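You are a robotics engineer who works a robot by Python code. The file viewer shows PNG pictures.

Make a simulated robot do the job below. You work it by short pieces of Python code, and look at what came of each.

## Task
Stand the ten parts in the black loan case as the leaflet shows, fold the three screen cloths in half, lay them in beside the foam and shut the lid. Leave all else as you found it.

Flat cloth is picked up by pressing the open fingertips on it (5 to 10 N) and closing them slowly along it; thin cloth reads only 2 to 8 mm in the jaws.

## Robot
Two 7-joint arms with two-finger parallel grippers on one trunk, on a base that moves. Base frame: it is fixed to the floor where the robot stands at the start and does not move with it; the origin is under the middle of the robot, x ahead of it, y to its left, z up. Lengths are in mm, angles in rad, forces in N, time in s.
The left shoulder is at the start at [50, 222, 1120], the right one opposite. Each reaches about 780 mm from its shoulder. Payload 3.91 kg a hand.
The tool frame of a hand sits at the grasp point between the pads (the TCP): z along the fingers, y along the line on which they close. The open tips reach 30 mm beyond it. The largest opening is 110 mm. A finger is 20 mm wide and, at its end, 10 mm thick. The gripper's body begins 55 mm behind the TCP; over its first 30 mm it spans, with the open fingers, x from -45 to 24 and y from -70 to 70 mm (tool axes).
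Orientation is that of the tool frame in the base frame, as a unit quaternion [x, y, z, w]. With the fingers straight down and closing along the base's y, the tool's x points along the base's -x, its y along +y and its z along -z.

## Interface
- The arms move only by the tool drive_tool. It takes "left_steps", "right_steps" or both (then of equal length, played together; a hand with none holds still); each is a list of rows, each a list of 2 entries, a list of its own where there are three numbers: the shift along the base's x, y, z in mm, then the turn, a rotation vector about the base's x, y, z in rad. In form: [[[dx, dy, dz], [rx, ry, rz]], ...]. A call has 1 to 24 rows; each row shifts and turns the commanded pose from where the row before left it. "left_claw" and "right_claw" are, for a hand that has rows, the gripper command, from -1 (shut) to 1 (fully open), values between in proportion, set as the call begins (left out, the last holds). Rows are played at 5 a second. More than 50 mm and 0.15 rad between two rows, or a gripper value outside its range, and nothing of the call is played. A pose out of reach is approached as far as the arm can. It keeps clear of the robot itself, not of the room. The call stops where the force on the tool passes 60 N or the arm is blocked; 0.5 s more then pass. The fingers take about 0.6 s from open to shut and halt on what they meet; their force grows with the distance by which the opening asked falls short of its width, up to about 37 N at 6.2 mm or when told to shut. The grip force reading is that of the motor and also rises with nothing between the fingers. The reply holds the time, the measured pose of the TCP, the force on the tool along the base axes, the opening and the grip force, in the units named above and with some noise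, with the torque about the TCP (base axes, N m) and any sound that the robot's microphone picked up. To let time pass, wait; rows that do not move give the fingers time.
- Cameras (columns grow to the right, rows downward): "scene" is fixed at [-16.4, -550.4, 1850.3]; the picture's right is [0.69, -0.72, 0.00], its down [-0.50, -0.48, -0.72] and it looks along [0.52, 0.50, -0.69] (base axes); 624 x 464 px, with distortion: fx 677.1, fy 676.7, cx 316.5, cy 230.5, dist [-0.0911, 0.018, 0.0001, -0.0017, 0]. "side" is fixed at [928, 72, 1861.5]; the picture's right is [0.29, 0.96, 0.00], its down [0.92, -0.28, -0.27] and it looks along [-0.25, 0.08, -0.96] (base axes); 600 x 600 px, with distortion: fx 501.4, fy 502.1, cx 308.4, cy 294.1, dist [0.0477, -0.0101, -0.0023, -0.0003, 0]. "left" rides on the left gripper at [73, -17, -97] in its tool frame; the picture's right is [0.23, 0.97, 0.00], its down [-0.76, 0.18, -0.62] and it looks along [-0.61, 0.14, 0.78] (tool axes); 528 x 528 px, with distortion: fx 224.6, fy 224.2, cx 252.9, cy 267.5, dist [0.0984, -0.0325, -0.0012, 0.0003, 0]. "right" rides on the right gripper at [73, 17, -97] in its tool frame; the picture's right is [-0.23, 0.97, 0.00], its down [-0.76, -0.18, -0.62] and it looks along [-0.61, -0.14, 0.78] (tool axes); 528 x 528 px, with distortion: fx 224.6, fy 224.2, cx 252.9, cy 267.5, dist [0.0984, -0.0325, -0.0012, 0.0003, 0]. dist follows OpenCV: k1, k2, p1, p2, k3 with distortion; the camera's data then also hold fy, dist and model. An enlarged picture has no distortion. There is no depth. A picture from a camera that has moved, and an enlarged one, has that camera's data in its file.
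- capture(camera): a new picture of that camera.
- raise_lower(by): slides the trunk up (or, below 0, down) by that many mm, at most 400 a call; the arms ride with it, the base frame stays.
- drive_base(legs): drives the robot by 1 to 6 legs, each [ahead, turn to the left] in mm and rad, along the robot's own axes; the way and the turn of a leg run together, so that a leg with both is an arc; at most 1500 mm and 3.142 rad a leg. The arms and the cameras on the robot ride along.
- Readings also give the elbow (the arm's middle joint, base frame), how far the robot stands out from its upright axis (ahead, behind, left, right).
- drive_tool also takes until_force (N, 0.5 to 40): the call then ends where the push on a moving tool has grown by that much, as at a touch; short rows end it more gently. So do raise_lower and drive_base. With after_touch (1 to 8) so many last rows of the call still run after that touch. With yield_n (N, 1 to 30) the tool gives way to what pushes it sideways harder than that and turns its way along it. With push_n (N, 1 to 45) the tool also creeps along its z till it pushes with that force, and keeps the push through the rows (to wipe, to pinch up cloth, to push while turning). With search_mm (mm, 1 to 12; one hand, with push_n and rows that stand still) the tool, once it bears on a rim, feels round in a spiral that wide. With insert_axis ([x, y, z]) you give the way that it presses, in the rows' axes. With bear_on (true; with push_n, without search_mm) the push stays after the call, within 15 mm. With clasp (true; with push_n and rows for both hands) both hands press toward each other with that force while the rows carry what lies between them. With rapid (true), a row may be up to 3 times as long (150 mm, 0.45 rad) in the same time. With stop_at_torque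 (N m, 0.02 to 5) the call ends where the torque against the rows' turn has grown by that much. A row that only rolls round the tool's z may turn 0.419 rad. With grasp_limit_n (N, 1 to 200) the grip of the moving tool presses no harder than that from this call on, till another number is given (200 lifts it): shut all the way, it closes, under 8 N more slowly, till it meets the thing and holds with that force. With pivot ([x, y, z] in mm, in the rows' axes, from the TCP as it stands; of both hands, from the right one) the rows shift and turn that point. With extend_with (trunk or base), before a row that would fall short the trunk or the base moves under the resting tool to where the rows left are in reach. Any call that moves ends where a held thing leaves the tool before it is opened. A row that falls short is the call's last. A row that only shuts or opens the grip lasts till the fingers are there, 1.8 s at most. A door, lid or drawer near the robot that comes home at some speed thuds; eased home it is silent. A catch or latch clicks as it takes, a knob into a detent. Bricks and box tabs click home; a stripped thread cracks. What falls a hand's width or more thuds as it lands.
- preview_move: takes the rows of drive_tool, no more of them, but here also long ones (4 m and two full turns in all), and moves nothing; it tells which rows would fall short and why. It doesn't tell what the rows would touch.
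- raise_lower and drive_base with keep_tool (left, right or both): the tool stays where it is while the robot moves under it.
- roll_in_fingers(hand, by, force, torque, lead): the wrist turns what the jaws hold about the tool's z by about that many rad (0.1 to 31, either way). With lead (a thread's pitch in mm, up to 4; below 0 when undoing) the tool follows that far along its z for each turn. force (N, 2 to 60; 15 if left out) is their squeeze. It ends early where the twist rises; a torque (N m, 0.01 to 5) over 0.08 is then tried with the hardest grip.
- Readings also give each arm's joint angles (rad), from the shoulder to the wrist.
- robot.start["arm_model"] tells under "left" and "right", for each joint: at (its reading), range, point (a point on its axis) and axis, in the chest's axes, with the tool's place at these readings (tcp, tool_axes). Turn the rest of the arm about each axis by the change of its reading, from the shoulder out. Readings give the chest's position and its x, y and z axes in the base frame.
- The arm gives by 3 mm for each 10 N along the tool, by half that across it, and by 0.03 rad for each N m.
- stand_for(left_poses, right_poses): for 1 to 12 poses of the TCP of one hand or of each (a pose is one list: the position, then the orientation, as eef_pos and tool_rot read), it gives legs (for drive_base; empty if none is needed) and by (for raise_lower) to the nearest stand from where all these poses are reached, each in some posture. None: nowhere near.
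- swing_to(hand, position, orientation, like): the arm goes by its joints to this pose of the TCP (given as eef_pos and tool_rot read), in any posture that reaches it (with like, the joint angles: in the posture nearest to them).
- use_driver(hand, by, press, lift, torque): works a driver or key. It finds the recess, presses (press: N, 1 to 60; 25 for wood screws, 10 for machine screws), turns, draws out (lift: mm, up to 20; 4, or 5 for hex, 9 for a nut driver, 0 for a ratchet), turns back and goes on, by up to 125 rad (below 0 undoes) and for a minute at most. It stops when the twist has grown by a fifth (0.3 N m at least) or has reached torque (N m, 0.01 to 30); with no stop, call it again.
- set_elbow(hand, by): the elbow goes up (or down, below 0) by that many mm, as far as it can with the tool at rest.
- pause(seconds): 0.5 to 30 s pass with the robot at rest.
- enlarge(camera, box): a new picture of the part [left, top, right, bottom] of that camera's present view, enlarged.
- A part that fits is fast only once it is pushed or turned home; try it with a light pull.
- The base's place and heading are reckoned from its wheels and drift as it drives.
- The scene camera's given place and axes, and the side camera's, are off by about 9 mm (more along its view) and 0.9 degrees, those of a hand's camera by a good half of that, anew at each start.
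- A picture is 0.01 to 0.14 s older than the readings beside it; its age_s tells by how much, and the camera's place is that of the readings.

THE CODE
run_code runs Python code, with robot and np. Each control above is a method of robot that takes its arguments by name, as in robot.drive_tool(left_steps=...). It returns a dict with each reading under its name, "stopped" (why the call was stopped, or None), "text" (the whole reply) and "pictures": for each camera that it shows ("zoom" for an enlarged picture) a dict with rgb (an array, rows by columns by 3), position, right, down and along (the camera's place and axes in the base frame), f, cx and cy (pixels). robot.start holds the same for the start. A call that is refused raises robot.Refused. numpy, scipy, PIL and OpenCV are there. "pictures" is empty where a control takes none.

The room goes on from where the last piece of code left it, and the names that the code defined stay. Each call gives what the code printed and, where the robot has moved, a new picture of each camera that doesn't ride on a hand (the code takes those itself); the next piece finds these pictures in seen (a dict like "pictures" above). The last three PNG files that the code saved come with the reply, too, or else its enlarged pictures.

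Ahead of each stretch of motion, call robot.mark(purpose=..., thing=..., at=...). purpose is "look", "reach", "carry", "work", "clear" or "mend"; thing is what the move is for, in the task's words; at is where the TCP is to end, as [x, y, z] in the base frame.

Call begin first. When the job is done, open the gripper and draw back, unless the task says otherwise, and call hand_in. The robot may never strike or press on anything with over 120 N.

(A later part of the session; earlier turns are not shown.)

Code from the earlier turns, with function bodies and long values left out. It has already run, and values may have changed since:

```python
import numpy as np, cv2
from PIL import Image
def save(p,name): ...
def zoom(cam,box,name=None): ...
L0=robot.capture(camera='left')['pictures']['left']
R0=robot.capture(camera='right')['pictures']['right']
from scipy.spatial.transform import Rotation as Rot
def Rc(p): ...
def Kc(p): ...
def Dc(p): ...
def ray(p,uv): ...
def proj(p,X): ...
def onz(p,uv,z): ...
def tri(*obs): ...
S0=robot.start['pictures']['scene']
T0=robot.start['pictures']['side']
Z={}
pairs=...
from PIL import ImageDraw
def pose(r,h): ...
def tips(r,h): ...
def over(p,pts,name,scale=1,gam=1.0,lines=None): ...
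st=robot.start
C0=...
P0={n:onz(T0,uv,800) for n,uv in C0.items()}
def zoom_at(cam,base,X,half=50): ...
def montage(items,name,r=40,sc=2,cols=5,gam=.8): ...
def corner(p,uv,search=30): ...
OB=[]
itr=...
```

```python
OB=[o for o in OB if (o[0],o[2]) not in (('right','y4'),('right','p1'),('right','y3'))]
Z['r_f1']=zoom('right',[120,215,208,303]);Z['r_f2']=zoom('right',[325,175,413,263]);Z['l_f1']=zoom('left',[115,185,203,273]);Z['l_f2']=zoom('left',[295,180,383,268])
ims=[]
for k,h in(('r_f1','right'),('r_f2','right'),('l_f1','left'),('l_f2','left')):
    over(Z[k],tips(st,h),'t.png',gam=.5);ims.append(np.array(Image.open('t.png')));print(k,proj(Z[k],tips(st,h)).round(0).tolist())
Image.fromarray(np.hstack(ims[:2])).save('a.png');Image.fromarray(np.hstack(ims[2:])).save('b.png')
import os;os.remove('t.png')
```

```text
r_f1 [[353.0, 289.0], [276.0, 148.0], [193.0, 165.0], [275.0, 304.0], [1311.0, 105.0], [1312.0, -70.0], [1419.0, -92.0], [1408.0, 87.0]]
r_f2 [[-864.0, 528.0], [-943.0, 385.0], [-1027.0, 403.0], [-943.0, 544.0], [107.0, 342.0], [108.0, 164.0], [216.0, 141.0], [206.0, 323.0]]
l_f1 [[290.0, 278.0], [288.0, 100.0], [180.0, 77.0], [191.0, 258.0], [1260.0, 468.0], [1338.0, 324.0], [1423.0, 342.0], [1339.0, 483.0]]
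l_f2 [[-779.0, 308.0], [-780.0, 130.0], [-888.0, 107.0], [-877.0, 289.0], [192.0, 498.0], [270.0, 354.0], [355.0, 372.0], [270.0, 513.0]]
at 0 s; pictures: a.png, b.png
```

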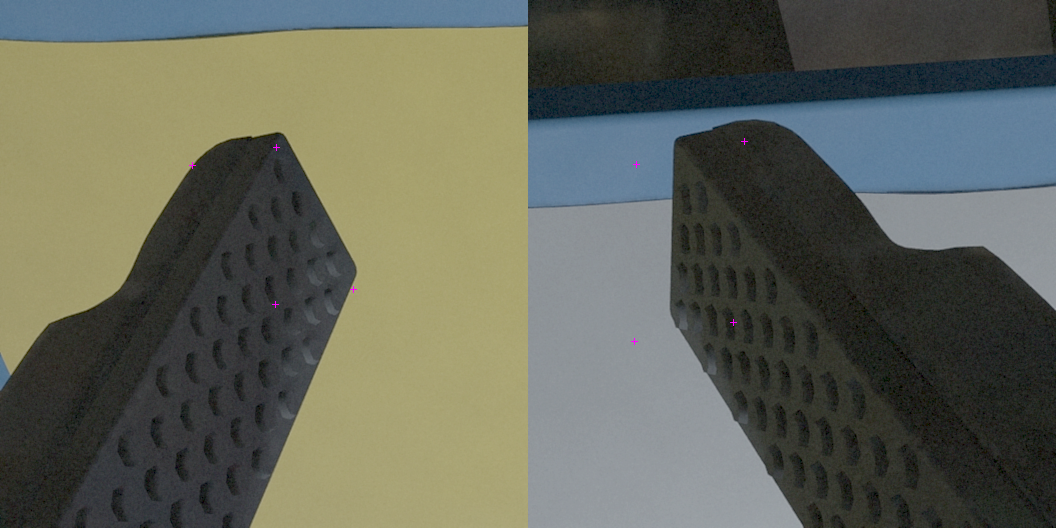

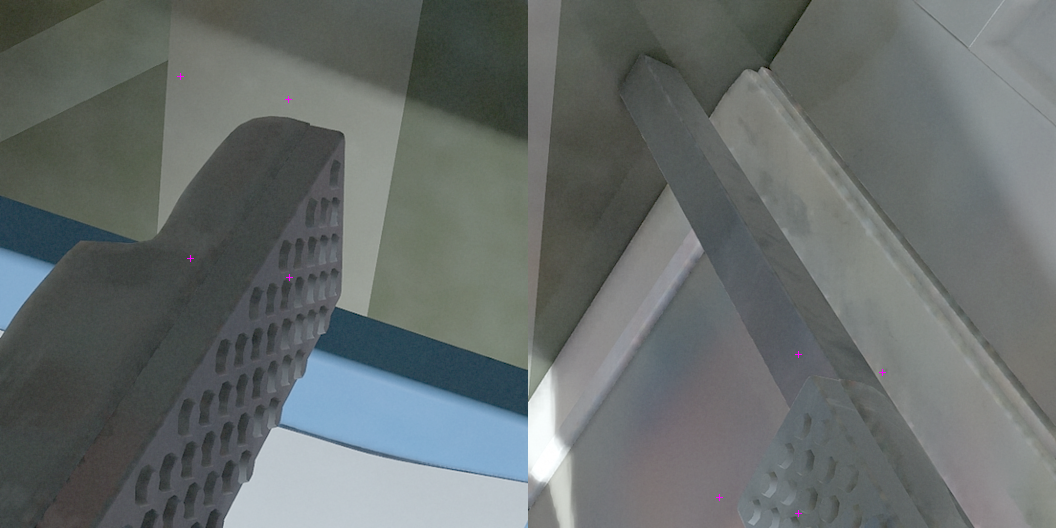

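```python
from scipy.optimize import least_squares
for k,v in pairs.items():
    if 'corner' in k: continue
    for a,uv in v: OB.append(['scene' if a[0]=='s' else 'side',Z[a],k,np.array(uv,float)])
OB.append(['right',Z['r_tab'],'card',np.array([271,396.5])])
fo={'h1':((381,207),(247,126)),'h2':((444,260),(146,139.5)),'h3':((510,316),(45,153)),'h4':((579,375),None),'hb':((543.5,233),(92,290)),
'fFL':((318,194),(309,56)),'fBL':((513,45),(309,503)),'c1FL':((406,148),(286.5,224)),'c1BL':((441,120),(286.5,303)),'c1BR':((511,176),(168,319)),'c1FR':((476,205),(170,240)),
'huFL':((482,89),(285.5,400)),'huBL':((502,73),(285.5,448)),'huBR':((600,148),(124,470)),'huFR':((580,164),(125,420)),'meFL':((596,184),(93,419)),'meBL':(None,(92,483)),'c2FL':((576,289),(16,261)),'c2BL':((612,259),(14,341))}
for k,(a,b) in fo.items():
    if a: OB.append(['scene',Z['s_foam'],k,np.array(a,float)])
    if b: OB.append(['side',Z['t_foam'],k,np.array(b,float)])
KN=[] # known points: cam,pic,X(reported frame),uv,sigma px, stand
for cam,k,h,lst,sg in (('side','t_rh','right',[(0,(232,473)),(4,(535,393))],3),('side','t_lh','left',[(0,(160,564)),(4,(484,476))],3),
  ('scene','s_lh','left',[(2,(397,418)),(3,(434,395)),(5,(238,278))],4),('scene','s_rh','right',[(2,(433,422)),(3,(466,392)),(5,(228,256)),(4,(262,229))],4),
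  ('right','r_f1','right',[(0,(357,270)),(1,(282,130))],3),('right','r_f2','right',[(4,(142,312)),(5,(147,137))],3),
  ('left','l_f1','left',[(0,(341,300)),(1,(345,131))],3),('left','l_f2','left',[(4,(209,513)),(5,(282,375))],3)):
    for i,uv in lst: KN.append([cam,Z[k],tips(st,h)[i],np.array(uv,float),sg])
CAMS=['scene','side','left','right']
CE={c:np.zeros(6) for c in CAMS}; SE={0:np.zeros(3)}; STAND=0; SC={0:np.zeros(2)}
def standT(k,se=None):
    e=(se or SE)[k];R=Rot.from_rotvec([0,0,e[2]]).as_matrix();c=np.array([*SC[k],0])
    return R,c-R@c+np.array([e[0],e[1],0])
def fix(cam,p,ce=None,se=None):
    e=(ce or CE)[cam];R=Rc(p).T;q=dict(p)
    pos=np.array(p['position'],float)+R@e[:3];R=R@Rot.from_rotvec(e[3:]).as_matrix()
    if cam in('left','right'):
        Rs,ts=standT(p.get('stand',0),se);pos=Rs@pos+ts;R=Rs@R
    q['position']=pos;q['right'],q['down'],q['along']=R.T;return q
GROUP={'tab':[n for n in C0 if n!='tabL'],'foam':list(fo),'bat':['b1','b2','b3','b4']}
PT={}
def BA(verbose=True):
    global CE,SE
    names=sorted({o[2] for o in OB});grp={n:g for g,l in GROUP.items() for n in l}
    names=[n for n in names if n in grp or sum(o[2]==n for o in OB)>1]
    gz={'tab':800,'foam':828,'bat':851}
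    for n in names:
        if n not in PT:
            os_=[(fix(o[0],o[1]),o[3]) for o in OB if o[2]==n]
            PT[n]=tri(*os_)[0] if n not in grp else onz(*os_[0],gz[grp[n]])
    stands=[k for k in SE if k]
    x0=np.concatenate([CE[c] for c in CAMS]+[SE[k] for k in stands]+[[np.mean([PT[n][2] for n in GROUP[g] if n in PT]) for g in GROUP]]+[PT[n] for n in names])
    obs=[o for o in OB if o[2] in names]
    pics={}
    for i,o in enumerate(obs): pics.setdefault(id(o[1]),[]).append(i)
    pre=[]
    for ids in pics.values():
        p=obs[ids[0]][1]
        n=np.array([cv2.undistortPointsIter(np.array([[obs[i][3]]],float),Kc(p),Dc(p),None,None,(3,100,1e-9))[0,0] for i in ids])
        pre.append((obs[ids[0]][0],p,np.array([names.index(obs[i][2]) for i in ids]),n,np.array([obs[i][4] if len(obs[i])>4 else 1.0 for i in ids]),ids))
    def un(x):
        ce={c:x[6*i:6*i+6] for i,c in enumerate(CAMS)};se={0:np.zeros(3)};j=24
        for k in stands: se[k]=x[j:j+3];j+=3
        z=dict(zip(GROUP,x[j:j+len(GROUP)]));j+=len(GROUP);return ce,se,z,x[j:].reshape(-1,3)
    def res(x,det=False):
        ce,se,z,P=un(x);r=[];dd=[]
        for cam,p,ix,n,sg,ids in pre:
            q=fix(cam,p,ce,se);Y=(P[ix]-q['position'])@np.array([q['right'],q['down'],q['along']]).T
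            e=(Y[:,:2]/Y[:,2:]-n)*p['f'];s=sg*(1.0 if cam in('scene','side') else np.hypot(1,0.4*p['f']/np.mean(Y[:,2])))
            r.append((e/np.reshape(s,(-1,1))).ravel())
            if det: dd+=[(np.linalg.norm(e[a])*Y[a,2]/p['f'],cam,obs[i][2],p.get('stand',0)) for a,i in enumerate(ids)]
        for cam,p,X,uv,sg,*k in KN:
            Rs,ts=standT(p.get('stand',0),se);r.append((proj(fix(cam,p,ce,se),Rs@X+ts)-uv)/sg)
        for c in CAMS:
            s=1 if c in('scene','side') else .55
            r.append(ce[c]/np.array([6*s,6*s,9*s,.011*s,.011*s,.011*s]))
        for k in stands: r.append(se[k]/np.array([20,20,.03]))
        r.append([(P[i,2]-z[grp[n]])/(1.0 if grp[n]=='tab' else .15) for i,n in enumerate(names) if n in grp])
        return dd if det else np.concatenate(r)
    s=least_squares(res,x0,loss='soft_l1',f_scale=2,x_scale='jac')
    ce,se,z,P=un(s.x);CE.update({k:v.copy() for k,v in ce.items()});SE.update({k:v.copy() for k,v in se.items()});PT.update(zip(names,P))
    if verbose:
        print('cost',round(s.cost,1),len(s.fun),{k:round(v,1) for k,v in z.items()})
        for c in CAMS: print(c,CE[c][:3],np.degrees(CE[c][3:]).round(2).tolist())
        for k in stands: print('stand',k,SE[k][:2],round(np.degrees(SE[k][2]),2))
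        print('worst mm',[(round(a,1),b,c,d) for a,b,c,d in sorted(res(s.x,True),reverse=True)[:6]])
    return z
BA()
for n in PT: print(n,PT[n])
```

```text
cost 54.6 269 {'tab': np.float64(820.7), 'foam': np.float64(844.2), 'bat': np.float64(872.0)}
scene [ 1.3 -1.5  9.4] [0.44, -0.6, -0.13]
side [-7.5  2.3  7.4] [0.5, 0.13, 0.09]
left [-4.7 -1.7 -5.2] [-0.03, 0.39, 0.16]
right [-1.2  1.1  3.7] [-0.31, -0.29, -0.05]
worst mm [(np.float64(2.4), 'scene', 'g4', 0), (np.float64(2.4), 'scene', 'fFL', 0), (np.float64(1.3), 'side', 'g4', 0), (np.float64(0.9), 'scene', 'c1BR', 0), (np.float64(0.9), 'side', 'fFL', 0), (np.float64(0.7), 'scene', 'huFR', 0)]
b1 [823.7  97.  872. ]
b2 [817.4  57.8 872. ]
b3 [810.8  18.5 872. ]
b4 [804.3 -20.9 872. ]
bottle [ 697.  -160.7  883.5]
c1BL [ 833.5 -393.8  844.2]
c1BR [ 826.1 -438.6  844.2]
c1FL [ 803.9 -389.1  844.2]
c1FR [ 796.8 -433.6  844.2]
c2BL [ 816.5 -498.2  844.2]
c2FL [ 786.8 -493.3  844.2]
card [ 610.7 -146.4  866.9]
chgA [714.4 502.5 873.7]
chgB [799.2 469.3 873.7]
fBL [ 908.6 -397.5  844.2]
fFL [ 742.7 -369.9  844.3]
g1 [474.  -87.9 820.6]
g2 [518.7 156.8 820.2]
g3 [766.  109.2 820.3]
g4 [ 721.8 -133.8  823. ]
h1 [ 761.8 -398.1  844.2]
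h2 [ 755.4 -437.3  844.2]
h3 [ 749.  -476.7  844.2]
h4 [ 742.2 -516.2  844.2]
hb [ 806.4 -466.2  844.2]
huBL [ 886.3 -402.7  844.2]
huBR [ 876.3 -463.6  844.2]
huFL [ 868.8 -399.9  844.2]
huFR [ 858.5 -460.6  844.2]
hub [861.2 -24.3 865. ]
meBL [ 877.3 -476.   844.2]
meFL [ 854.1 -472.4  844.2]
meter [949.5  57.2 874.9]
p1 [523.  207.4 820.4]
p2 [567.7 452.5 820.8]
p3 [814.7 403.9 821.1]
p4 [770.2 159.4 820.2]
y1 [ 425.5 -382.4  820.2]
y2 [ 469.9 -138.2  820. ]
y3 [ 716.9 -186.   820. ]
y4 [ 672.  -430.3  822.2]
at 0 s; pictures: none, as the robot has not moved
```

```python
TH=np.radians(-9.45)
RT=Rot.from_rotvec([0,0,TH]).as_matrix()
def U(X): return np.array(X,float)@RT   # world -> table axes (u ahead, v left)
def W(u): return np.array(u,float)@RT.T
for n in PT: print(n,U(PT[n]))
def F(k): return fix({'s':'scene','t':'side','r':'right','l':'left'}[k[0]],Z[k])
def rect(k,pts,z):
    P=np.array([U(onz(F(k),uv,z)) for uv in pts]);c=P.mean(0)
    a=(P[1]-P[0]+P[2]-P[3])/2;b=(P[3]-P[0]+P[2]-P[1])/2
    print('c',c,'a',round(np.linalg.norm(a),1),round(np.degrees(np.arctan2(a[1],a[0])),1),'b',round(np.linalg.norm(b),1),round(np.degrees(np.arctan2(b[1],b[0])),1))
print('card');rect('t_bot',[(239,108),(310,97),(322,203),(251,215)],PT['card'][2])
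print('hub');rect('t_bat',[(67,302),(237,282),(241,328),(71,349)],PT['hub'][2])
print('meter');rect('t_bat',[(389,489),(484,446),(510,507),(414,551)],PT['meter'][2])
print('chgA');rect('t_chg',[(267,70),(356,72),(362,207),(271,205)],PT['chgA'][2])
print('chgB');rect('t_chg',[(286,346),(404,437),(351,505),(233,414)],PT['chgB'][2])
print('rack');rect('t_bat',[(69,118),(504,62),(515,160),(79,217)],838)
Z['t_lid']=zoom('side',[0,360,240,600],'a.png');Z['s_lid']=zoom('scene',[484,160,624,310],'b.png')
print('wheels',[U(onz(F('t_rob'),uv,100)) for uv in((275,482),(460,432))])
print('edge',[U(onz(fix('side',T0),uv,819)) for uv in((501,209),(0,267),(225,493),(350,478))])
print('edgeR',[U(onz(fix('right',R0),uv,819)) for uv in((10,213),(80,330))])
```

```text
b1 [796.6 230.9 872. ]
b2 [796.8 191.2 872. ]
b3 [796.7 151.3 872. ]
b4 [796.8 111.5 872. ]
bottle [714.  -44.1 883.5]
c1BL [ 886.9 -251.6  844.2]
c1BR [ 886.9 -297.   844.2]
c1FL [ 856.9 -251.8  844.2]
c1FR [ 857.1 -296.9  844.2]
c2BL [ 887.2 -357.4  844.2]
c2FL [ 857.2 -357.4  844.2]
card [626.5 -44.1 866.9]
chgA [622.2 613.  873.7]
chgB [711.3 594.1 873.7]
fBL [ 961.5 -243.   844.2]
fFL [ 793.4 -242.9  844.3]
g1 [482.   -8.9 820.6]
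g2 [485.9 239.9 820.2]
g3 [737.7 233.5 820.3]
g4 [733.9 -13.5 823. ]
h1 [ 816.8 -267.6  844.2]
h2 [ 817.  -307.4  844.2]
h3 [ 817.1 -347.2  844.2]
h4 [ 816.9 -387.3  844.2]
hb [ 872.  -327.5  844.2]
huBL [ 940.4 -251.7  844.2]
huBR [ 940.5 -313.4  844.2]
huFL [ 922.7 -251.8  844.2]
huFR [ 922.5 -313.4  844.2]
hub [853.5 117.5 865. ]
meBL [ 943.6 -325.5  844.2]
meFL [ 920.1 -325.7  844.2]
meter [927.2 212.3 874.9]
p1 [481.9 290.4 820.4]
p2 [485.7 539.6 820.8]
p3 [737.3 532.2 821.1]
p4 [733.5 283.7 820.2]
y1 [ 482.5 -307.3  820.2]
y2 [486.2 -59.2 820. ]
y3 [737.8 -65.8 820. ]
y4 [ 733.6 -314.2  822.2]
card
c [626.9 -43.7 866.9] a 21.5 92.2 b 33.7 3.3
hub
c [853.8 117.9 865. ] a 59.5 89.3 b 15.9 -0.6
meter
c [927.3 212.4 874.9] a 35.3 106.1 b 21.7 16.1
chgA
c [622.5 612.6 873.7] a 27.7 81.3 b 43.8 -10.8
chgB
c [711.7 593.7 873.7] a 43.2 42.1 b 27.6 -47.8
rack
c [796.8 171.4 838. ] a 159.8 90.0 b 35.8 -0.3
wheels [array([ 109.4, -168.3,  100. ]), array([ 52.2, 184. , 100. ])]
edge [array([470.5, 707.9, 819. ]), array([ 467.8, -391.3,  819. ]), array([983.3,  46.2, 819. ]), array([987.9, 287.9, 819. ])]
edgeR [array([ 469. , -421.6,  819. ]), array([ 761.8, -476.4,  819. ])]
at 0 s; pictures: a.png, b.png
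```

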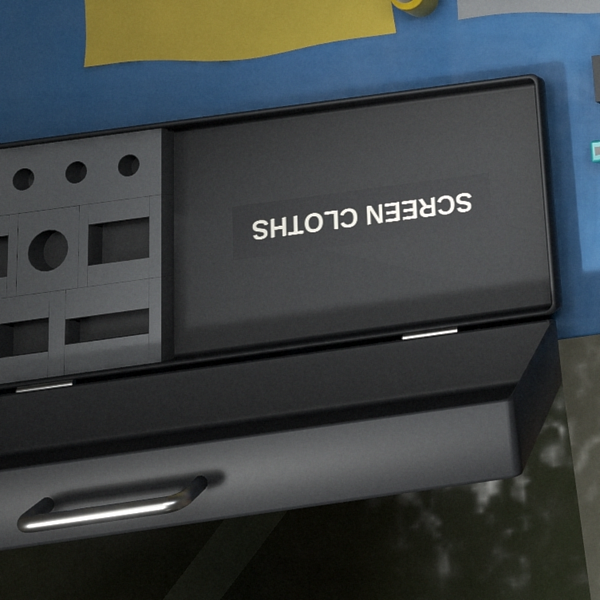

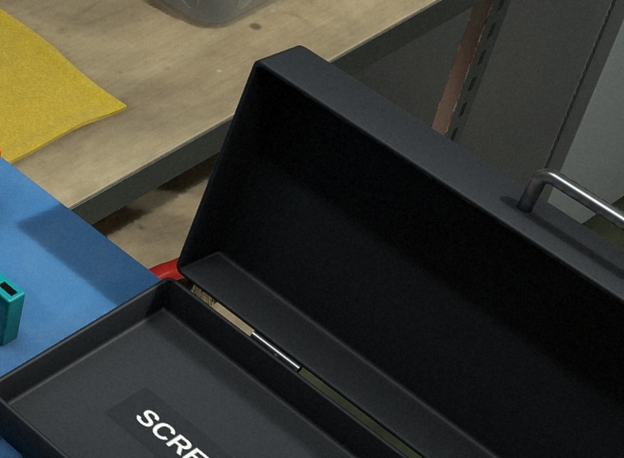

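```python
def T2(a,ua,b,ub):
    X,e=tri((F(a),ua),(F(b),ub));return U(X),e
print('lid rim top L',*T2('s_lid',(255,62),'t_lid',(512,403)))
print('lid outer top L',*T2('s_lid',(302,45),'t_lid',(523,476)))
print('handle foot L',*T2('s_lid',(524,207),'t_lid',(200,482)))
print('handle bend L',*T2('s_lid',(543,176),'t_lid',(188,498)))
print('hinge L a',*T2('s_lid',(253,333),'t_lid',(457,331)))
print('hinge L b',*T2('s_lid',(300,368),'t_lid',(403,337)))
print('case back L',*T2('s_lid',(167,280),'t_lid',(557,312)))
print('case floor back L',*T2('s_lid',(166,308),'t_lid',(550,299)))
print('case front L',*T2('s_caseL',(121,350),'t_lid',(541,75)))
print('handle R',U(onz(F('t_lid'),(26,522),1046)))
print('text', *T2('s_caseL',(268,378),'t_lid',(465,203)))
print('bottle body',[U(onz(F('t_bot'),uv,868)) for uv in((254,445),(344,440))])
print('bottle cap',[U(onz(F('t_bot'),uv,883.5)) for uv in((246,432),(310,430))])
print('cell',[U(onz(F('t_bat'),uv,872)) for uv in((211,137),(250,136))])
print('hole',[U(onz(F('t_foam'),uv,844.2)) for uv in((226,127),(268,125),(53,292),(131,288))])
print('rack corner',*T2('s_bat',(410,380),'t_bat',(79,217)),*T2('s_bat',(347,413),'t_bat',(69,118)))
print('hub base',*T2('s_bat',(470,380),'t_bat',(75,312)))
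Z['s_hip']=zoom('scene',[0,300,200,464],'a.png')
for zz in (700,750,800,850,900): print(zz,onz(F('t_rob'),(265,143),zz),onz(F('t_rob'),(148,172),zz),onz(F('t_rob'),(368,100),zz))
```

```text
lid rim top L [1000.7   49.1 1023.4] [1.3, 1.3]
lid outer top L [1044.5   49.3 1016.4] [1.4, 1.4]
handle foot L [1021.  -137.9 1024.5] [0.2, 0.2]
handle bend L [1026.7 -137.4 1045.4] [1.9, 1.9]
hinge L a [967.6 -22.8 851.8] [0.5, 0.5]
hinge L b [967.  -62.7 852.5] [0.1, 0.1]
case back L [964.3  50.4 845.4] [0.5, 0.5]
case floor back L [956.4  42.1 829.2] [0.9, 0.9]
case front L [790.5  51.4 847.4] [1.2, 1.2]
handle R [1025.9 -227.3 1046. ]
text [876.1 -16.8 822.2] [1.9, 1.9]
bottle body [array([714.2, -55.4, 868. ]), array([716.1, -29.1, 868. ])]
bottle cap [array([713. , -53.3, 883.5]), array([714.8, -34.8, 883.5])]
cell [array([796. , 144.5, 872. ]), array([797.4, 158.2, 872. ])]
hole [array([ 816.2, -275.8,  844.2]), array([ 817.6, -259.2,  844.2]), array([ 870.9, -342.5,  844.2]), array([ 873.3, -312.1,  844.2])]
rack corner [814.5  91.8 838. ] [0.1, 0.1] [778.8  91.9 840.4] [0.4, 0.4]
hub base [846.6  85.7 822.9] [0.5, 0.5]
700 [-118.9   -1.9  700. ] [-118.6 -162.7  700. ] [-147.3  149.4  700. ]
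750 [-73.6   1.  750. ] [ -73.3 -152.8  750. ] [-100.8  145.7  750. ]
800 [-28.3   3.9 800. ] [ -28.1 -143.   800. ] [-54.3 142.1 800. ]
850 [ 16.9   6.8 850. ] [  17.2 -133.1  850. ] [ -7.8 138.4 850. ]
900 [ 62.2   9.7 900. ] [  62.5 -123.3  900. ] [ 38.8 134.7 900. ]
at 0 s; pictures: a.png
```

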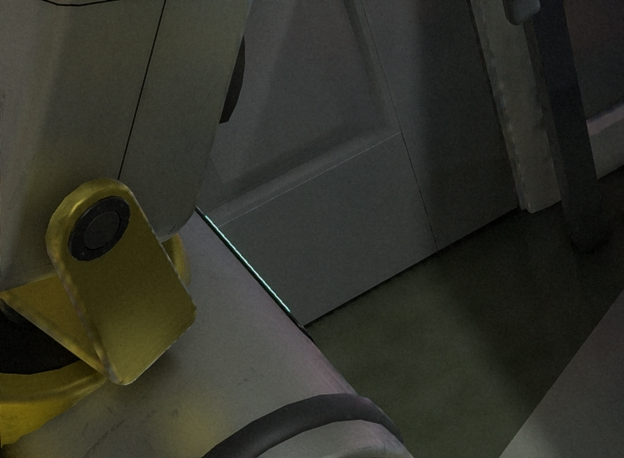

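```python
Z['t_hip']=zoom('side',[85,0,265,150]);over(F('t_hip'),None,'a.png',gam=.55)
Z['s_hip']=zoom('scene',[0,364,135,464]);over(F('s_hip'),None,'b.png',gam=.5)
Z['l_up']=zoom('left',[130,0,400,200]);over(F('l_up'),None,'c.png',gam=.6)
Sf=fix('scene',S0);Tf=fix('side',T0)
def T3(a,b):
    X,e=tri((Sf,a),(Tf,b));return U(X),e
print('door handle bend',*T3((97,133),(524,125)))
print('door handle end',*T3((70,143),(512,77)))
print('leaf bottom R',*T3((355,233),(331,370)))
print('leaf top R',*T3((418,111),(353,449)))
print('leaf bottom L',*T3((254,145),(534,346)))
# finger profile on the tool plane x=+10
p,R=pose(st,'right')
def ontool(pic,uv,p,R,ax=0,val=10):
    o,d=ray(pic,uv);o=R.T@(o-p);d=R.T@d;return o+d*(val-o[ax])/d[ax]
print([ontool(F('r_f2'),uv,p,R) for uv in((147,137),(230,120),(275,138),(365,245),(455,247),(527,310))])
print([ontool(F('r_f1'),uv,p,R) for uv in((282,130),(225,140),(195,163),(122,290),(50,323),(0,390))])
```

```text
door handle bend [ 394.5  690.9 1024.6] [0.5, 0.5]
door handle end [ 321.9  664.9 1054. ] [10.9, 10.9]
leaf bottom R [777.5 281.5 828.6] [1.9, 1.9]
leaf top R [ 927.1  280.  1086.8] [0.5, 0.5]
leaf bottom L [781.1 705.3 816.5] [0.3, 0.3]
[array([10. , 54.9, 29.2]), array([10. , 62.2, 29.1]), array([10. , 64.2, 23.7]), array([10. , 63.2,  3.2]), array([10. , 68.5,  0.5]), array([10. , 68.7, -9.3])]
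[array([ 10. , -54.7,  29.1]), array([ 10. , -61.5,  29.6]), array([ 10. , -63.6,  25.8]), array([ 10. , -62.6,   3.7]), array([ 10. , -68.5,   0.5]), array([ 10. , -69. ,  -8.5])]
at 0 s; pictures: a.png, b.png, c.png
```

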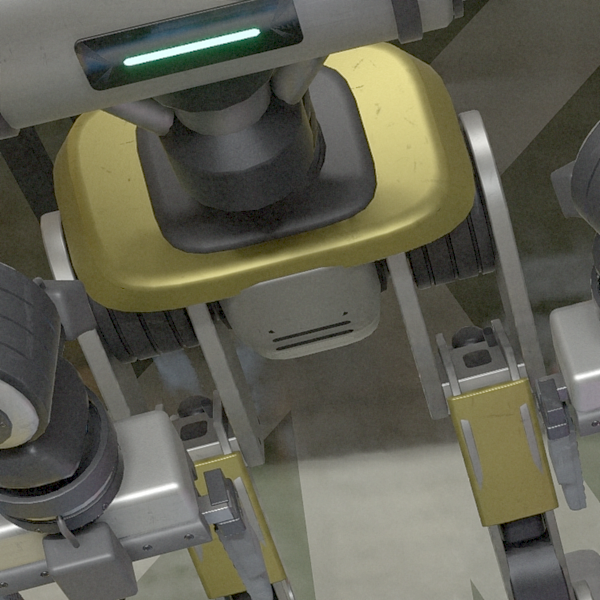

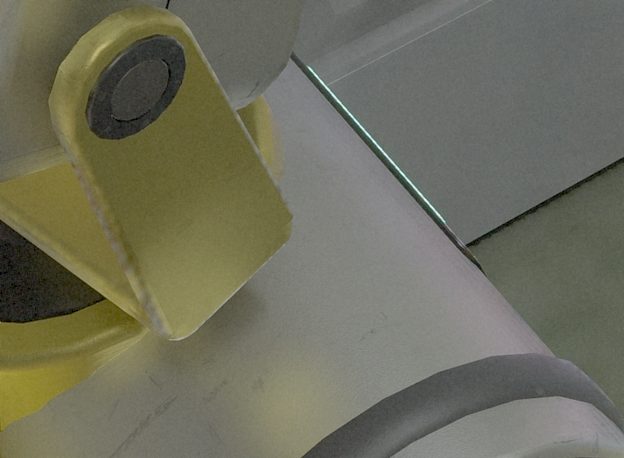

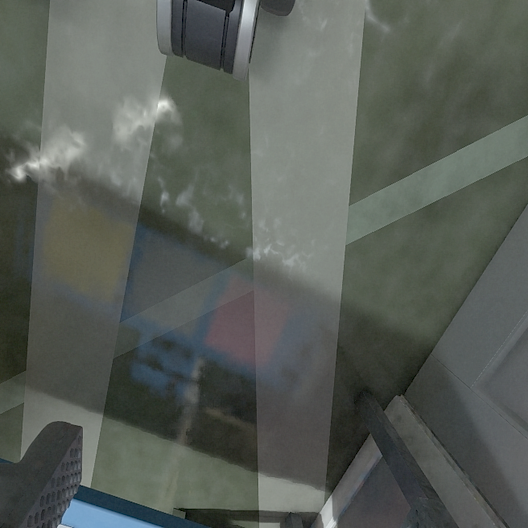

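```python
def onax(p,uv,ax,val):
    o,d=ray(p,uv);return o+d*(val-o[ax])/d[ax]
print('waist base centre at x=0,25,50',[onax(F('t_hip'),(252,150),0,x) for x in (0,25,50)])
print('light bar',tri((F('t_hip'),(258,33)),(F('s_hip'),(308,68)))) 
print('light bar',tri((F('t_hip'),(126,62)),(F('s_hip'),(443,222)))) 
print('left cam rays',[ (ray(F('l_up'),uv)) for uv in((240,80),(165,55))])
for uv in((240,80),(165,55),(290,10)):
    print([onz(F('l_up'),uv,z) for z in (100,300,400,500,600)])
Z['t_leg']=zoom('side',[140,80,300,245]);over(F('t_leg'),None,'a.png',gam=.55)
```

```text
waist base centre at x=0,25,50 [array([  0. ,   4.1, 928.2]), array([ 25. ,   5.8, 953.2]), array([ 50. ,   7.4, 978.2])]
light bar (array([ 114.8,   36.4, 1118.1]), [0.4, 0.4])
light bar (array([ 114.4,  -36.2, 1118.5]), [0.2, 0.2])
left cam rays [(array([ 276.4,  174.2, 1115. ]), array([-0.1, -0. , -1. ])), (array([ 276.4,  174.2, 1115. ]), array([-0.1, -0.1, -1. ]))]
[array([151.6, 149. , 100. ]), array([176.2, 154. , 300. ]), array([188.5, 156.5, 400. ]), array([200.8, 159. , 500. ]), array([213.1, 161.5, 600. ])]
[array([152.2,  31.2, 100. ]), array([176.7,  59.4, 300. ]), array([188.9,  73.5, 400. ]), array([201.1,  87.6, 500. ]), array([213.4, 101.7, 600. ])]
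[array([ 64. , 203.8, 100. ]), array([105.9, 198. , 300. ]), array([126.8, 195.1, 400. ]), array([147.7, 192.2, 500. ]), array([168.6, 189.2, 600. ])]
at 0 s; pictures: a.png
```

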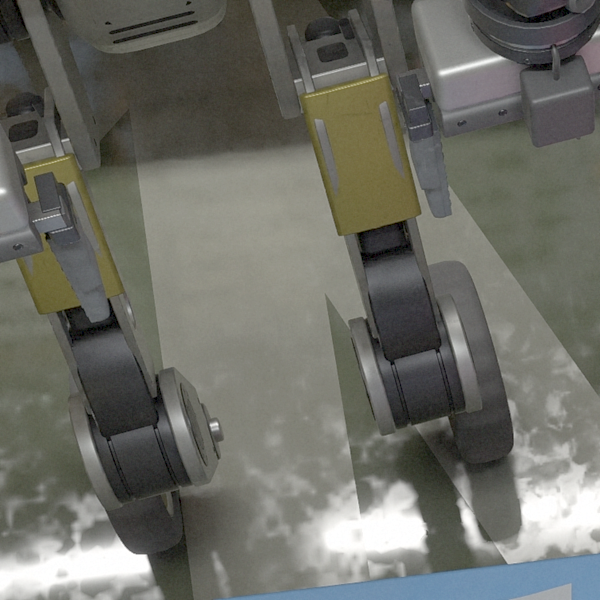

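```python
print('drum outer plate',tri((F('l_up'),(243,78)),(F('t_leg'),(476,411))))
print('drum inner plate',tri((F('l_up'),(165,55)),(F('t_leg'),(388,433))))
print('wheel',tri((F('l_up'),(278,14)),(F('t_leg'),(487,460))))
for z in (860,900,930):
    print(z,[onz(F('t_hip'),uv,z) for uv in((110,312),(75,280),(55,190),(440,243),(473,195),(445,80),(275,270),(330,355))])
print('thigh plate L',[onz(F('t_hip'),(492,150),z) for z in(750,800,850)],'R',[onz(F('t_hip'),(48,245),z) for z in(750,800,850)])
print('table leg',tri((F('l_up'),(366,398)),(F('s_hip') if 0 else Sf,(192,385))))
```

```text
drum outer plate (array([189.3, 159.4, 425.4]), [0.5, 0.5])
drum inner plate (array([194.3,  80.4, 439.7]), [1.3, 1.3])
wheel (array([ 64.8, 183.1,  69.4]), [5.1, 5.1])
860 [array([  37.5, -123.7,  860. ]), array([   4.5, -142. ,  860. ]), array([ -74.6, -141.5,  860. ]), array([ 47.8, 109.1, 860. ]), array([ 14.9, 141.3, 860. ]), array([-88.7, 146.8, 860. ]), array([ 36.5,  -6.8, 860. ]), array([115.5,  14.3, 860. ])]
900 [array([  73.3, -116.1,  900. ]), array([  41.6, -133.7,  900. ]), array([ -34.3, -133.2,  900. ]), array([ 83.1, 107.3, 900. ]), array([ 51.6, 138.3, 900. ]), array([-47.8, 143.5, 900. ]), array([ 72.3,  -3.9, 900. ]), array([148.1,  16.4, 900. ])]
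930 [array([ 100.1, -110.4,  930. ]), array([  69.4, -127.4,  930. ]), array([  -4.1, -127. ,  930. ]), array([109.6, 105.9, 930. ]), array([ 79.1, 135.9, 930. ]), array([-17.2, 141.1, 930. ]), array([ 99.2,  -1.7, 930. ]), array([172.6,  17.9, 930. ])]
thigh plate L [array([-123.5,  175. ,  750. ]), array([-76., 170., 800.]), array([-28.4, 165. , 850. ])] R [array([-135.6, -179. ,  750. ]), array([ -87.5, -168. ,  800. ]), array([ -39.4, -156.9,  850. ])]
table leg (array([552.9, 527.6, 143.6]), [11.9, 11.9])
at 0 s; pictures: none, as the robot has not moved
```

```python
from scipy.spatial.transform import Slerp
from scipy.interpolate import CubicSpline, PchipInterpolator
def rz(d): return Rot.from_rotvec([0,0,np.radians(d)]).as_matrix()
def ry(d): return Rot.from_rotvec([0,np.radians(d),0]).as_matrix()
def rx(d): return Rot.from_rotvec([np.radians(d),0,0]).as_matrix()
def ori(yaw,lean): return rz(yaw)@ry(-lean)@np.diag([-1.,1,-1])
def G(g,R,zg=20): return (np.array(g,float)-R@np.array([0,0,zg]),R)   # TCP pose that puts the grip point at g (table axes)
def to_odo(P,k=None):
    Rs,ts=standT(STAND if k is None else k);return Rs.T@(RT@P[0]-ts),Rs.T@RT@P[1]
def to_tab(P,k=None):
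    Rs,ts=standT(STAND if k is None else k);return RT.T@(Rs@P[0]+ts),RT.T@Rs@P[1]
LAST=st
def cur(h): return to_tab(pose(LAST,h))
def rows_of(ps,start):
    out=[];p,R=start
    for q,Q in ps:
        out.append([(q-p).tolist(),Rot.from_matrix(Q@R.T).as_rotvec().tolist()]);p,R=q,Q
    return out
def as_if(P,stand):  # pose seen from a future stand (u,v,heading), put in front of the robot as it stands now
    Rb=rz(stand[2]);x,y,a=LAST['robot x, y, heading'];Rn=rz(np.degrees(a))
    return Rn@Rb.T@(P[0]-np.array([stand[0],stand[1],0]))+np.array([x,y,0]),Rn@Rb.T@P[1]
def prev(stand=None,**hp):
    kw={}
    for h,ps in hp.items(): kw[h+'_steps']=rows_of([as_if(P,stand) if stand else to_odo(P) for P in ps],pose(LAST,h))
    return robot.preview_move(**kw)['text']
SA=(290,110,45)
o=ori(0,25)
up=lambda P,dz:(P[0]+np.array([0,0,dz]),P[1])
tests={
'card/hub':[G((800,-100,950),o),G((932,-387,900),o),G((932,-387,861),o),G((932,-387,910),o),G((854,118,910),o),G((854,118,858),o),G((854,118,910),o),G((932,-283,910),o),G((932,-283,861),o)],
'meter':[G((854,118,930),o),G((927,212,910),ori(16,25)),G((927,212,863),ori(16,25)),G((927,212,920),ori(16,25)),G((932,-344,920),o),G((932,-344,866),o)],
'chgA':[G((720,250,950),ori(40,28)),G((622,613,920),ori(79,28)),G((622,613,861),ori(79,28)),G((622,613,920),ori(79,28)),G((720,250,950),ori(40,28)),G((872,-274,920),ori(0,28)),G((872,-274,864),ori(0,28))],
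'chgB':[G((700,250,950),ori(20,28)),G((712,594,920),ori(42,28)),G((712,594,861),ori(42,28)),G((700,590,920),ori(42,28)),G((720,250,950),ori(0,28)),G((800,-100,950),ori(-45,28)),G((872,-380,920),ori(-90,28)),G((872,-380,864),ori(-90,28))],
'bottle':[G((760,-44,920),ori(0,0)),G((714,-44,860),ori(0,0)),G((714,-44,930),ori(0,0)),G((872,-327,930),ori(0,0)),G((872,-327,862),ori(0,0))],
'cells':[G((797,231,920),ori(0,0)),G((797,231,862),ori(0,0)),G((797,231,920),ori(0,0)),G((817,-387,920),ori(0,0)),G((817,-387,862),ori(0,0))]}
for k,ps in tests.items(): print(k,prev(SA,right=ps))
print('card from start',prev(None,right=[G((600,-60,930),ori(3,25)),G((627,-44,858),ori(3,25)),G((627,-44,920),ori(3,25)),G((690,-330,950),o)]))
```

```text
card/hub right hand would fall short: row 1, 2, 3, 4, 5 (row 1: joint 4 at its end (1 is at the shoulder); short by 148.0 mm and 0.297 rad; another posture of the arm reaches the last pose; with extend_with the robot looks for a place from which the rows are in reach)
meter right hand would fall short: row 5, 6 (row 5: joint 7 at its end (1 is at the shoulder); short by 66.0 mm and 0.017 rad; another posture of the arm reaches the last pose; with extend_with the robot looks for a place from which the rows are in reach)
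chgA right hand would fall short: row 6 (row 6: joint 4 at its end (1 is at the shoulder); short by 451.0 mm and 0.593 rad; another posture of the arm reaches the last pose; with extend_with the robot looks for a place from which the rows are in reach)
chgB every row is in reach
bottle right hand would fall short: row 4, 5 (row 4: joint 7 at its end (1 is at the shoulder); short by 49.0 mm and 0.0 rad; another posture of the arm reaches the last pose; with extend_with the robot looks for a place from which the rows are in reach)
cells right hand would fall short: row 4, 5 (row 4: joint 7 at its end (1 is at the shoulder); short by 97.0 mm and 0.017 rad; another posture of the arm reaches the last pose; with extend_with the robot looks for a place from which the rows are in reach)
card from start every row is in reach
at 0 s; pictures: scene, side
```

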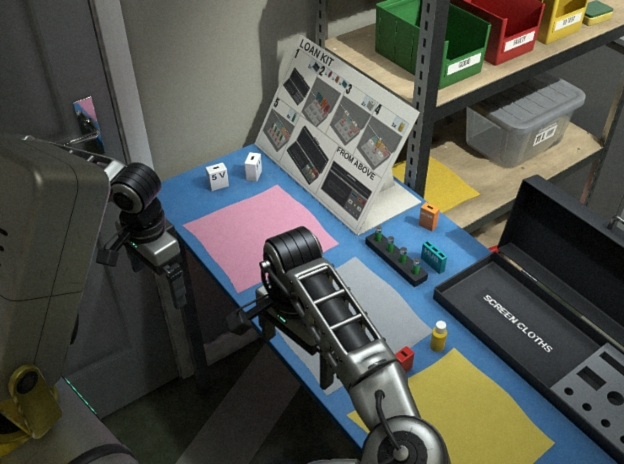

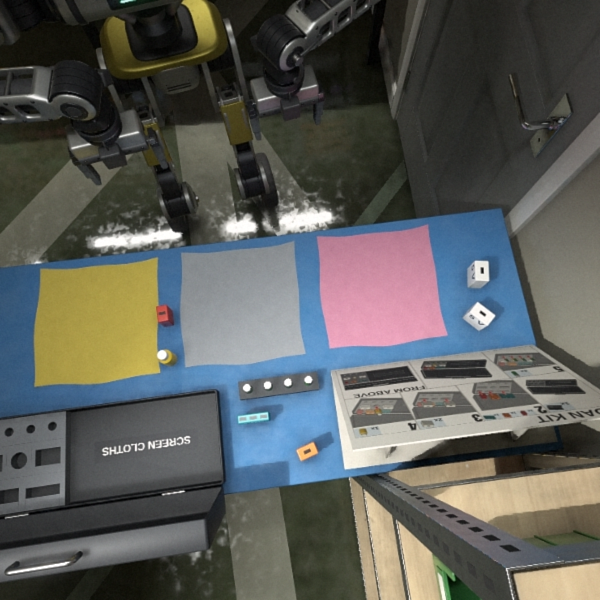

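```python
AM=robot.start['arm_model']
def rod(a,t):
    a=np.array(a,float);a/=np.linalg.norm(a);K=np.array([[0,-a[2],a[1]],[a[2],0,-a[0]],[-a[1],a[0],0]]);return np.eye(3)+np.sin(t)*K+(1-np.cos(t))*K@K
def FK(h,q):
    m=AM[h];R=np.eye(3);t=np.zeros(3);pts=[]
    for i in range(7):
        p=np.array(m['point'][i]);pts.append(R@p+t)
        Ri=rod(m['axis'][i],q[i]-m['at'][i]);t=t+R@(p-Ri@p);R=R@Ri
    return R@np.array(m['tcp'])+t,R@np.array(m['tool_axes']).T,pts
def chestP(P,stand,zc=1120):
    Rb=rz(stand[2]);return Rb.T@(P[0]-np.array([stand[0],stand[1],zc])),Rb.T@P[1]
def IK(h,P,stand,q0,zc=1120,ez=None):
    p,R=chestP(P,stand,zc);rg=np.array(AM[h]['range'])
    def r(q):
        a,B,pts=FK(h,q);return np.concatenate([(a-p),Rot.from_matrix(B@R.T).as_rotvec()*300,(q-q0)*1.0,[0 if ez is None else (pts[3][2]+zc-ez)*.02]])
    s=least_squares(r,np.clip(q0,rg[:,0]+1e-3,rg[:,1]-1e-3),bounds=(rg[:,0],rg[:,1]));e=FK(h,s.x)[2][3]
    return s.x,np.linalg.norm(s.fun[:6]),rz(stand[2])@e+np.array([stand[0],stand[1],zc])
def show(h,ps,stand,q0,zc=1120,ez=None):
    q=np.array(q0,float)
    for P in ps:
        q,e,el=IK(h,P,stand,q,zc,ez);print('  ',P[0].round(0),np.round(q,2).tolist(),'err',round(e,1),'elbow',el.round(0))
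    return q
qr=np.array(st['right_joint angles']);ql=np.array(st['left_joint angles'])
for k,ps in tests.items():
    print(k);show('right',ps,SA,qr,ez=1200)
```

```text
card/hub
   [ 792. -100.  968.] [1.26, 2.36, -1.35, 2.41, -1.78, 1.14, -2.18] err 0.0 elbow [ 510. -302. 1185.]
   [ 924. -387.  918.] [1.39, 2.19, -1.68, 1.4, -1.57, 0.88, -3.0] err 56.7 elbow [ 551. -301. 1146.]
   [ 924. -387.  879.] [1.42, 2.16, -1.81, 1.37, -1.57, 0.77, -3.0] err 55.1 elbow [ 559. -299. 1137.]
   [ 924. -387.  928.] [1.39, 2.2, -1.64, 1.4, -1.57, 0.91, -3.0] err 57.2 elbow [ 550. -301. 1148.]
   [846. 118. 928.] [2.1, 1.37, -2.23, 2.16, -2.0, 1.41, -1.53] err 0.0 elbow [ 737. -165. 1148.]
   [846. 118. 876.] [2.21, 1.26, -2.57, 2.13, -2.09, 1.19, -1.38] err 0.0 elbow [ 746. -144. 1167.]
   [846. 118. 928.] [2.39, 1.29, -2.57, 2.16, -1.96, 1.31, -1.48] err 0.0 elbow [ 736. -159. 1176.]
   [ 924. -283.  928.] [1.27, 2.17, -1.57, 1.52, -1.45, 0.9, -3.0] err 0.0 elbow [ 562. -296. 1165.]
   [ 924. -283.  879.] [1.19, 2.11, -1.7, 1.5, -1.38, 0.7, -3.0] err 0.1 elbow [ 580. -290. 1169.]
meter
   [846. 118. 948.] [2.35, 1.33, -2.44, 2.16, -1.93, 1.4, -1.53] err 0.0 elbow [ 734. -165. 1168.]
   [919. 210. 928.] [2.12, 1.0, -2.38, 1.73, -1.77, 1.04, -1.87] err 0.0 elbow [ 764.  -73. 1198.]
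   [919. 210. 881.] [2.07, 0.93, -2.5, 1.7, -1.81, 0.88, -1.78] err 0.0 elbow [ 768.  -52. 1196.]
   [919. 210. 938.] [2.15, 0.99, -2.39, 1.73, -1.74, 1.05, -1.89] err 0.0 elbow [ 762.  -74. 1203.]
   [ 924. -344.  938.] [1.42, 2.2, -1.59, 1.46, -1.57, 0.99, -3.0] err 33.3 elbow [ 550. -301. 1143.]
   [ 924. -344.  884.] [1.45, 2.16, -1.77, 1.43, -1.57, 0.83, -3.0] err 31.3 elbow [ 559. -300. 1134.]
chgA
   [713. 244. 968.] [2.03, 1.01, -2.01, 2.37, -1.93, 1.31, -1.64] err 0.0 elbow [ 767.  -69. 1190.]
   [620. 604. 938.] [1.78, -0.16, -2.05, 0.93, -1.32, 0.86, -2.65] err 0.0 elbow [ 639.  237. 1171.]
   [620. 604. 879.] [1.79, -0.29, -2.41, 0.88, -0.97, 0.63, -2.72] err 0.0 elbow [ 611.  254. 1166.]
   [620. 604. 938.] [1.91, -0.25, -2.33, 0.93, -0.94, 0.72, -2.74] err 0.0 elbow [ 613.  244. 1201.]
   [713. 244. 968.] [2.14, 0.97, -2.13, 2.37, -1.91, 1.24, -1.61] err 0.0 elbow [ 762.  -67. 1209.]
   [ 863. -274.  938.] [1.27, 2.4, -1.6, 1.82, -1.52, 0.82, -2.91] err 0.0 elbow [ 496. -303. 1181.]
   [ 863. -274.  882.] [1.14, 2.32, -1.75, 1.79, -1.52, 0.55, -2.86] err 0.0 elbow [ 525. -297. 1195.]
chgB
   [691. 247. 968.] [1.95, 0.82, -1.91, 2.36, -1.88, 1.53, -1.17] err 0.0 elbow [ 771.  -14. 1194.]
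   [705. 588. 938.] [1.76, -0.21, -2.14, 0.72, -1.41, 1.04, -2.12] err 0.1 elbow [ 628.  245. 1162.]
   [705. 588. 879.] [1.73, -0.33, -2.54, 0.66, -1.05, 0.84, -2.15] err 0.0 elbow [ 603.  260. 1147.]
   [693. 584. 938.] [1.9, -0.31, -2.51, 0.8, -0.98, 0.88, -2.13] err 0.0 elbow [ 601.  251. 1196.]
   [711. 250. 968.] [2.03, 0.72, -2.01, 2.22, -1.76, 1.57, -0.9] err 0.0 elbow [ 764.   12. 1217.]
   [793. -93. 968.] [1.18, 2.06, -1.23, 2.4, -1.91, 1.61, -1.18] err 0.0 elbow [ 595. -283. 1174.]
   [ 872. -371.  938.] [0.99, 2.09, -1.46, 1.4, -1.72, 1.31, -1.36] err 0.0 elbow [ 597. -278. 1192.]
   [ 872. -371.  882.] [0.84, 2.01, -1.56, 1.37, -1.64, 1.09, -1.28] err 0.0 elbow [ 622. -265. 1193.]
bottle
   [760. -44. 940.] [1.14, 2.05, -1.24, 2.29, -1.46, 1.4, -2.1] err 0.0 elbow [ 600. -280. 1176.]
   [714. -44. 880.] [0.97, 2.09, -1.4, 2.44, -1.66, 1.12, -1.96] err 0.0 elbow [ 598. -276. 1196.]
   [714. -44. 950.] [1.08, 2.18, -1.17, 2.46, -1.41, 1.35, -2.04] err 0.0 elbow [ 568. -286. 1200.]
   [ 872. -327.  950.] [1.47, 2.12, -1.49, 1.4, -1.57, 1.57, -3.0] err 35.0 elbow [ 573. -296. 1135.]
   [ 872. -327.  882.] [1.53, 2.1, -1.72, 1.38, -1.57, 1.37, -3.0] err 33.7 elbow [ 578. -294. 1123.]
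cells
   [797. 231. 940.] [1.99, 0.94, -2.1, 1.79, -1.37, 1.35, -1.6] err 0.0 elbow [ 770.  -50. 1188.]
   [797. 231. 882.] [2.0, 0.86, -2.32, 1.78, -1.36, 1.12, -1.6] err 0.0 elbow [ 771.  -30. 1193.]
   [797. 231. 940.] [2.07, 0.91, -2.2, 1.79, -1.32, 1.3, -1.61] err 0.0 elbow [ 767.  -47. 1203.]
   [ 817. -387.  940.] [1.43, 2.3, -1.55, 1.52, -1.57, 1.47, -3.0] err 65.2 elbow [ 521. -306. 1147.]
   [ 817. -387.  882.] [1.42, 2.27, -1.74, 1.5, -1.57, 1.28, -3.0] err 62.1 elbow [ 529. -306. 1143.]
at 0 s; pictures: none, as the robot has not moved
```

```python
FL=np.diag([-1.,-1,1])
def orf(yaw,lean): return ori(yaw,lean)@FL     # camera on the far side
qf=qr.copy();qf[6]+=np.pi
for k,ps in tests.items():
    print(k);show('right',[(p,R@FL) for p,R in ps][1::2],SA,qf,ez=1200)
SB=(290,110,-10)
def oc(side,tilt=0): return ry(-tilt)@ori(-90*side,0)    # closing along u; side=+1: camera toward +v
for h,q0,vs,vb in (('left',ql,(-88,209,508),-3),('right',qr,(-282,15,314),-197)):
  for side in (1,-1):
    print(h,side);q=q0.copy()
    ps=[G((610,v,820),oc(side),30) for v in vs]+[G((935,vb,940),oc(side,35),30),G((830,vb,825),oc(side,10),30)]
    best=None
    for d in (-1.57,1.57):
        qq=q0.copy();qq[6]=np.clip(qq[6]+d,-3,3);x,e,_=IK(h,ps[1],SB,qq,ez=1200)
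        if best is None or e+abs(x[4]-q0[4])<best[0]:best=(e+abs(x[4]-q0[4]),x)
    show(h,ps,SB,best[1],ez=1200)
```

```text
card/hub
   [ 924. -387.  918.] [1.22, 2.1, -1.69, 1.09, -1.05, 0.87, -0.37] err 0.0 elbow [ 582. -290. 1164.]
   [ 924. -387.  928.] [1.02, 2.1, -1.65, 1.09, -0.85, 0.82, -0.43] err 0.0 elbow [ 590. -282. 1189.]
   [846. 118. 876.] [1.99, 1.33, -2.3, 2.13, -2.12, 1.27, 1.71] err 0.0 elbow [ 744. -154. 1143.]
   [ 924. -283.  928.] [1.24, 2.17, -1.56, 1.52, -1.43, 0.88, 0.14] err 0.0 elbow [ 563. -295. 1170.]
meter
   [919. 210. 928.] [2.04, 1.03, -2.27, 1.73, -1.81, 1.09, 1.26] err 0.0 elbow [ 766.  -78. 1184.]
   [919. 210. 938.] [2.12, 1.01, -2.34, 1.73, -1.76, 1.07, 1.25] err 0.0 elbow [ 763.  -77. 1197.]
   [ 924. -344.  884.] [1.24, 2.11, -1.76, 1.27, -1.18, 0.75, -0.17] err 0.0 elbow [ 579. -291. 1160.]
chgA
   [620. 604. 938.] [1.79, -0.17, -2.07, 0.93, -1.29, 0.85, 0.49] err 0.0 elbow [ 637.  238. 1174.]
   [620. 604. 938.] [1.85, -0.21, -2.21, 0.93, -1.12, 0.78, 0.45] err 0.0 elbow [ 626.  241. 1189.]
   [ 863. -274.  938.] [1.2, 2.4, -1.59, 1.82, -1.48, 0.76, 0.23] err 0.0 elbow [ 500. -300. 1194.]
chgB
   [705. 588. 938.] [1.78, -0.22, -2.2, 0.72, -1.34, 1.02, 1.02] err 0.0 elbow [ 625.  246. 1167.]
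   [693. 584. 938.] [1.86, -0.26, -2.35, 0.8, -1.19, 0.95, 1.06] err 0.0 elbow [ 615.  247. 1186.]
   [793. -93. 968.] [1.18, 2.06, -1.23, 2.4, -1.91, 1.61, 1.96] err 0.0 elbow [ 595. -283. 1174.]
   [ 872. -371.  882.] [0.9, 2.01, -1.58, 1.37, -1.68, 1.12, 1.86] err 0.0 elbow [ 618. -269. 1187.]
bottle
   [714. -44. 880.] [1.1, 2.08, -1.49, 2.44, -1.68, 1.19, 1.18] err 0.0 elbow [ 593. -282. 1179.]
   [ 872. -327.  950.] [1.05, 2.1, -1.42, 1.23, -1.22, 1.38, -0.1] err 0.0 elbow [ 591. -281. 1189.]
cells
   [797. 231. 882.] [1.96, 0.89, -2.26, 1.78, -1.39, 1.16, 1.55] err 0.0 elbow [ 773.  -34. 1185.]
   [ 817. -387.  940.] [1.19, 2.23, -1.58, 1.22, -1.24, 1.37, -0.26] err 0.0 elbow [ 548. -296. 1182.]
left 1
   [610. -88. 850.] [1.85, -0.34, -2.13, 1.38, 2.01, -1.01, 0.12] err 0.0 elbow [ 622.  161. 1185.]
   [610. 209. 850.] [1.98, 0.64, -2.35, 2.32, 1.45, -0.97, 0.19] err 0.0 elbow [ 635.  445. 1205.]
   [610. 508. 850.] [1.1, 1.87, -1.5, 2.17, 1.46, -1.17, -1.08] err 0.0 elbow [ 367.  616. 1153.]
   [918.  -3. 965.] [1.78, -0.04, -1.99, 0.95, 1.4, -1.12, -0.29] err 0.0 elbow [ 660.  239. 1173.]
   [825.  -3. 855.] [1.79, -0.14, -2.33, 1.02, 2.06, -0.99, -0.41] err 0.0 elbow [ 653.  216. 1169.]
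left -1
   [610. -88. 850.] [1.81, -0.31, -2.09, 1.38, 1.95, -1.05, -3.0] err 0.0 elbow [ 627.  166. 1176.]
   [610. 209. 850.] [1.97, 0.65, -2.35, 2.32, 1.45, -0.97, -2.95] err 0.0 elbow [ 635.  446. 1204.]
   [610. 508. 850.] [1.84, 1.31, -2.57, 2.48, 0.83, -1.33, -3.0] err 169.2 elbow [ 515.  585. 1127.]
   [918.  -3. 965.] [2.05, -0.14, -2.47, 1.26, 1.57, -0.77, -3.0] err 49.3 elbow [ 631.  220. 1242.]
   [825.  -3. 855.] [1.8, -0.01, -2.21, 1.4, 1.57, -0.95, -3.0] err 68.7 elbow [ 663.  251. 1176.]
right 1
   [ 610. -282.  850.] [2.14, 1.09, -2.57, 1.96, -1.5, 1.04, -1.02] err 0.0 elbow [ 388. -395. 1186.]
   [610.  15. 850.] [1.89, 0.24, -2.18, 2.02, -1.49, 0.97, -0.09] err 0.0 elbow [ 568. -221. 1201.]
   [610. 314. 850.] [1.24, -0.4, -1.57, 1.3, -1.91, 1.53, -0.05] err 47.3 elbow [ 572.  -29. 1033.]
   [ 918. -197.  965.] [1.81, 0.49, -2.02, 1.14, -1.54, 0.81, -1.03] err 0.0 elbow [ 540. -287. 1175.]
   [ 825. -197.  855.] [1.84, 0.42, -2.4, 1.22, -1.1, 0.87, -1.16] err 0.0 elbow [ 549. -271. 1180.]
right -1
   [ 610. -282.  850.] [2.14, 1.09, -2.57, 1.96, -1.5, 1.04, 2.12] err 0.0 elbow [ 388. -395. 1186.]
   [610.  15. 850.] [2.06, 0.1, -2.35, 2.02, -1.32, 0.75, 3.0] err 0.1 elbow [ 563. -181. 1247.]
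   [610. 314. 850.] [1.13, -0.4, -1.48, 1.28, -2.03, 1.61, 3.0] err 49.7 elbow [ 561.  -27. 1007.]
   [ 918. -197.  965.] [1.79, 0.5, -1.99, 1.14, -1.57, 0.82, 2.11] err 0.0 elbow [ 540. -289. 1170.]
   [ 825. -197.  855.] [1.84, 0.42, -2.39, 1.22, -1.11, 0.88, 1.98] err 0.0 elbow [ 549. -272. 1179.]
at 0 s; pictures: none, as the robot has not moved
```

```python
def mkpath(P0,wps,n=None,vmax=42,wmax=.142,ramp=2.0):
    Ps=[P0]+list(wps);X=np.array([p for p,_ in Ps]);Rs=Rot.from_matrix([R for _,R in Ps])
    seg=[max(np.linalg.norm(X[i+1]-X[i])/vmax,(Rs[i+1]*Rs[i].inv()).magnitude()/wmax,1e-3) for i in range(len(Ps)-1)]
    t=np.r_[0,np.cumsum(seg)];f=PchipInterpolator(t,X);sl=Slerp(t,Rs)
    tt=np.linspace(0,t[-1],600);XX=f(tt);RR=sl(np.clip(tt,0,t[-1]))
    ds=np.maximum(np.linalg.norm(np.diff(XX,axis=0),axis=1)/vmax,(RR[1:]*RR[:-1].inv()).magnitude()/wmax)+1e-9
    s=np.r_[0,np.cumsum(ds)]
    def prof(n): 
        k=np.arange(n)+.5;return np.minimum(1,np.minimum(k,n-k)/ramp)
    if n is None:
        n=2
        while prof(n).sum()<s[-1]: n+=1
    w=prof(n);c=np.cumsum(w)/w.sum()*s[-1];ti=np.clip(np.interp(c,s,tt),0,t[-1])
    return [(f(a),sl(a).as_matrix()) for a in ti]
def claw(g): return float(np.clip(2*g/110-1,-1,1))
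def rep(r,hs=('right',)):
    for h in hs:
        p,R=cur(h);print(h,'t',r['t'],'tcp',p,'G',p+R@[0,0,20],'F',np.array(r[h+'_ft_force']),'gap',r[h+'_finger_gap'],'grip',r[h+'_grasp_force'],'q',np.round(r[h+'_joint angles'],2).tolist(),'elb',to_tab((np.array(r[h+'_elbow'],float),np.eye(3)))[0].round(0),'chest z',r['chest position'][2])
    if r['stopped']: print('STOPPED',r['stopped'])
    ex=[l for l in r['text'].split('\n') if not any(l.startswith(k) for k in('t:','left_','right_','trunk travel','robot x','stands out','chest '))]
    if ex: print(ex)
def mark(purpose,thing,P): robot.mark(purpose=purpose,thing=thing,at=[round(float(x),1) for x in to_odo(P)[0]])
def plan(h,wps,**k): return rows_of([to_odo(P) for P in mkpath(cur(h),wps,**k)],pose(LAST,h))
def go(h,wps,gap=None,n=None,vmax=42,wmax=.142,ramp=2.0,tail=0,check=True,**kw):
    global LAST
    rows=plan(h,wps,n=n,vmax=vmax,wmax=wmax,ramp=ramp)+[[[0,0,0],[0,0,0]]]*tail
    assert len(rows)<=24,len(rows)
    if check:
        t=robot.preview_move(**{h+'_steps':rows})['text']
        assert 'every row is in reach' in t,t
    a={h+'_steps':rows}
    if gap is not None:a[h+'_claw']=claw(gap)
    LAST=robot.drive_tool(**a,**kw);rep(LAST,(h,));return LAST
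def hz(cam,box=None):
    p=(robot.capture(camera=cam)['pictures'][cam] if box is None else zoom(cam,box));p=dict(p);p['stand']=STAND;return p
LEAN=28
Pc=G((626.9,-43.7,900),orf(3,LEAN))
p0,R0_=cur('right')
mid=((p0+Pc[0])/2+[0,0,25],ry(-14)@ori(-84,0))
print(len(plan('right',[mid,Pc],wmax=.148,ramp=1.2)))
mark('reach','red card reader',Pc)
go('right',[mid,Pc],gap=44,wmax=.148,ramp=1.2)
H=hz('right');over(fix('right',H),[PT[n] for n in PT],'a.png',scale=2,gam=.7)
```

```text
24
right t 5.2 tcp [616.8 -43.2 917.7] G [626.1 -42.7 900. ] F [-2.9  2.3  2.2] gap 44.0 grip 0.0 q [1.64, 0.49, -1.78, 1.4, -1.93, 1.17, 1.15] elb [ 374. -287. 1133.] chest z 1119.4
["right joints allow a turn about the tool's z of: [1.92, -4.189]"]
at 5 s; pictures: scene, side, a.png
```

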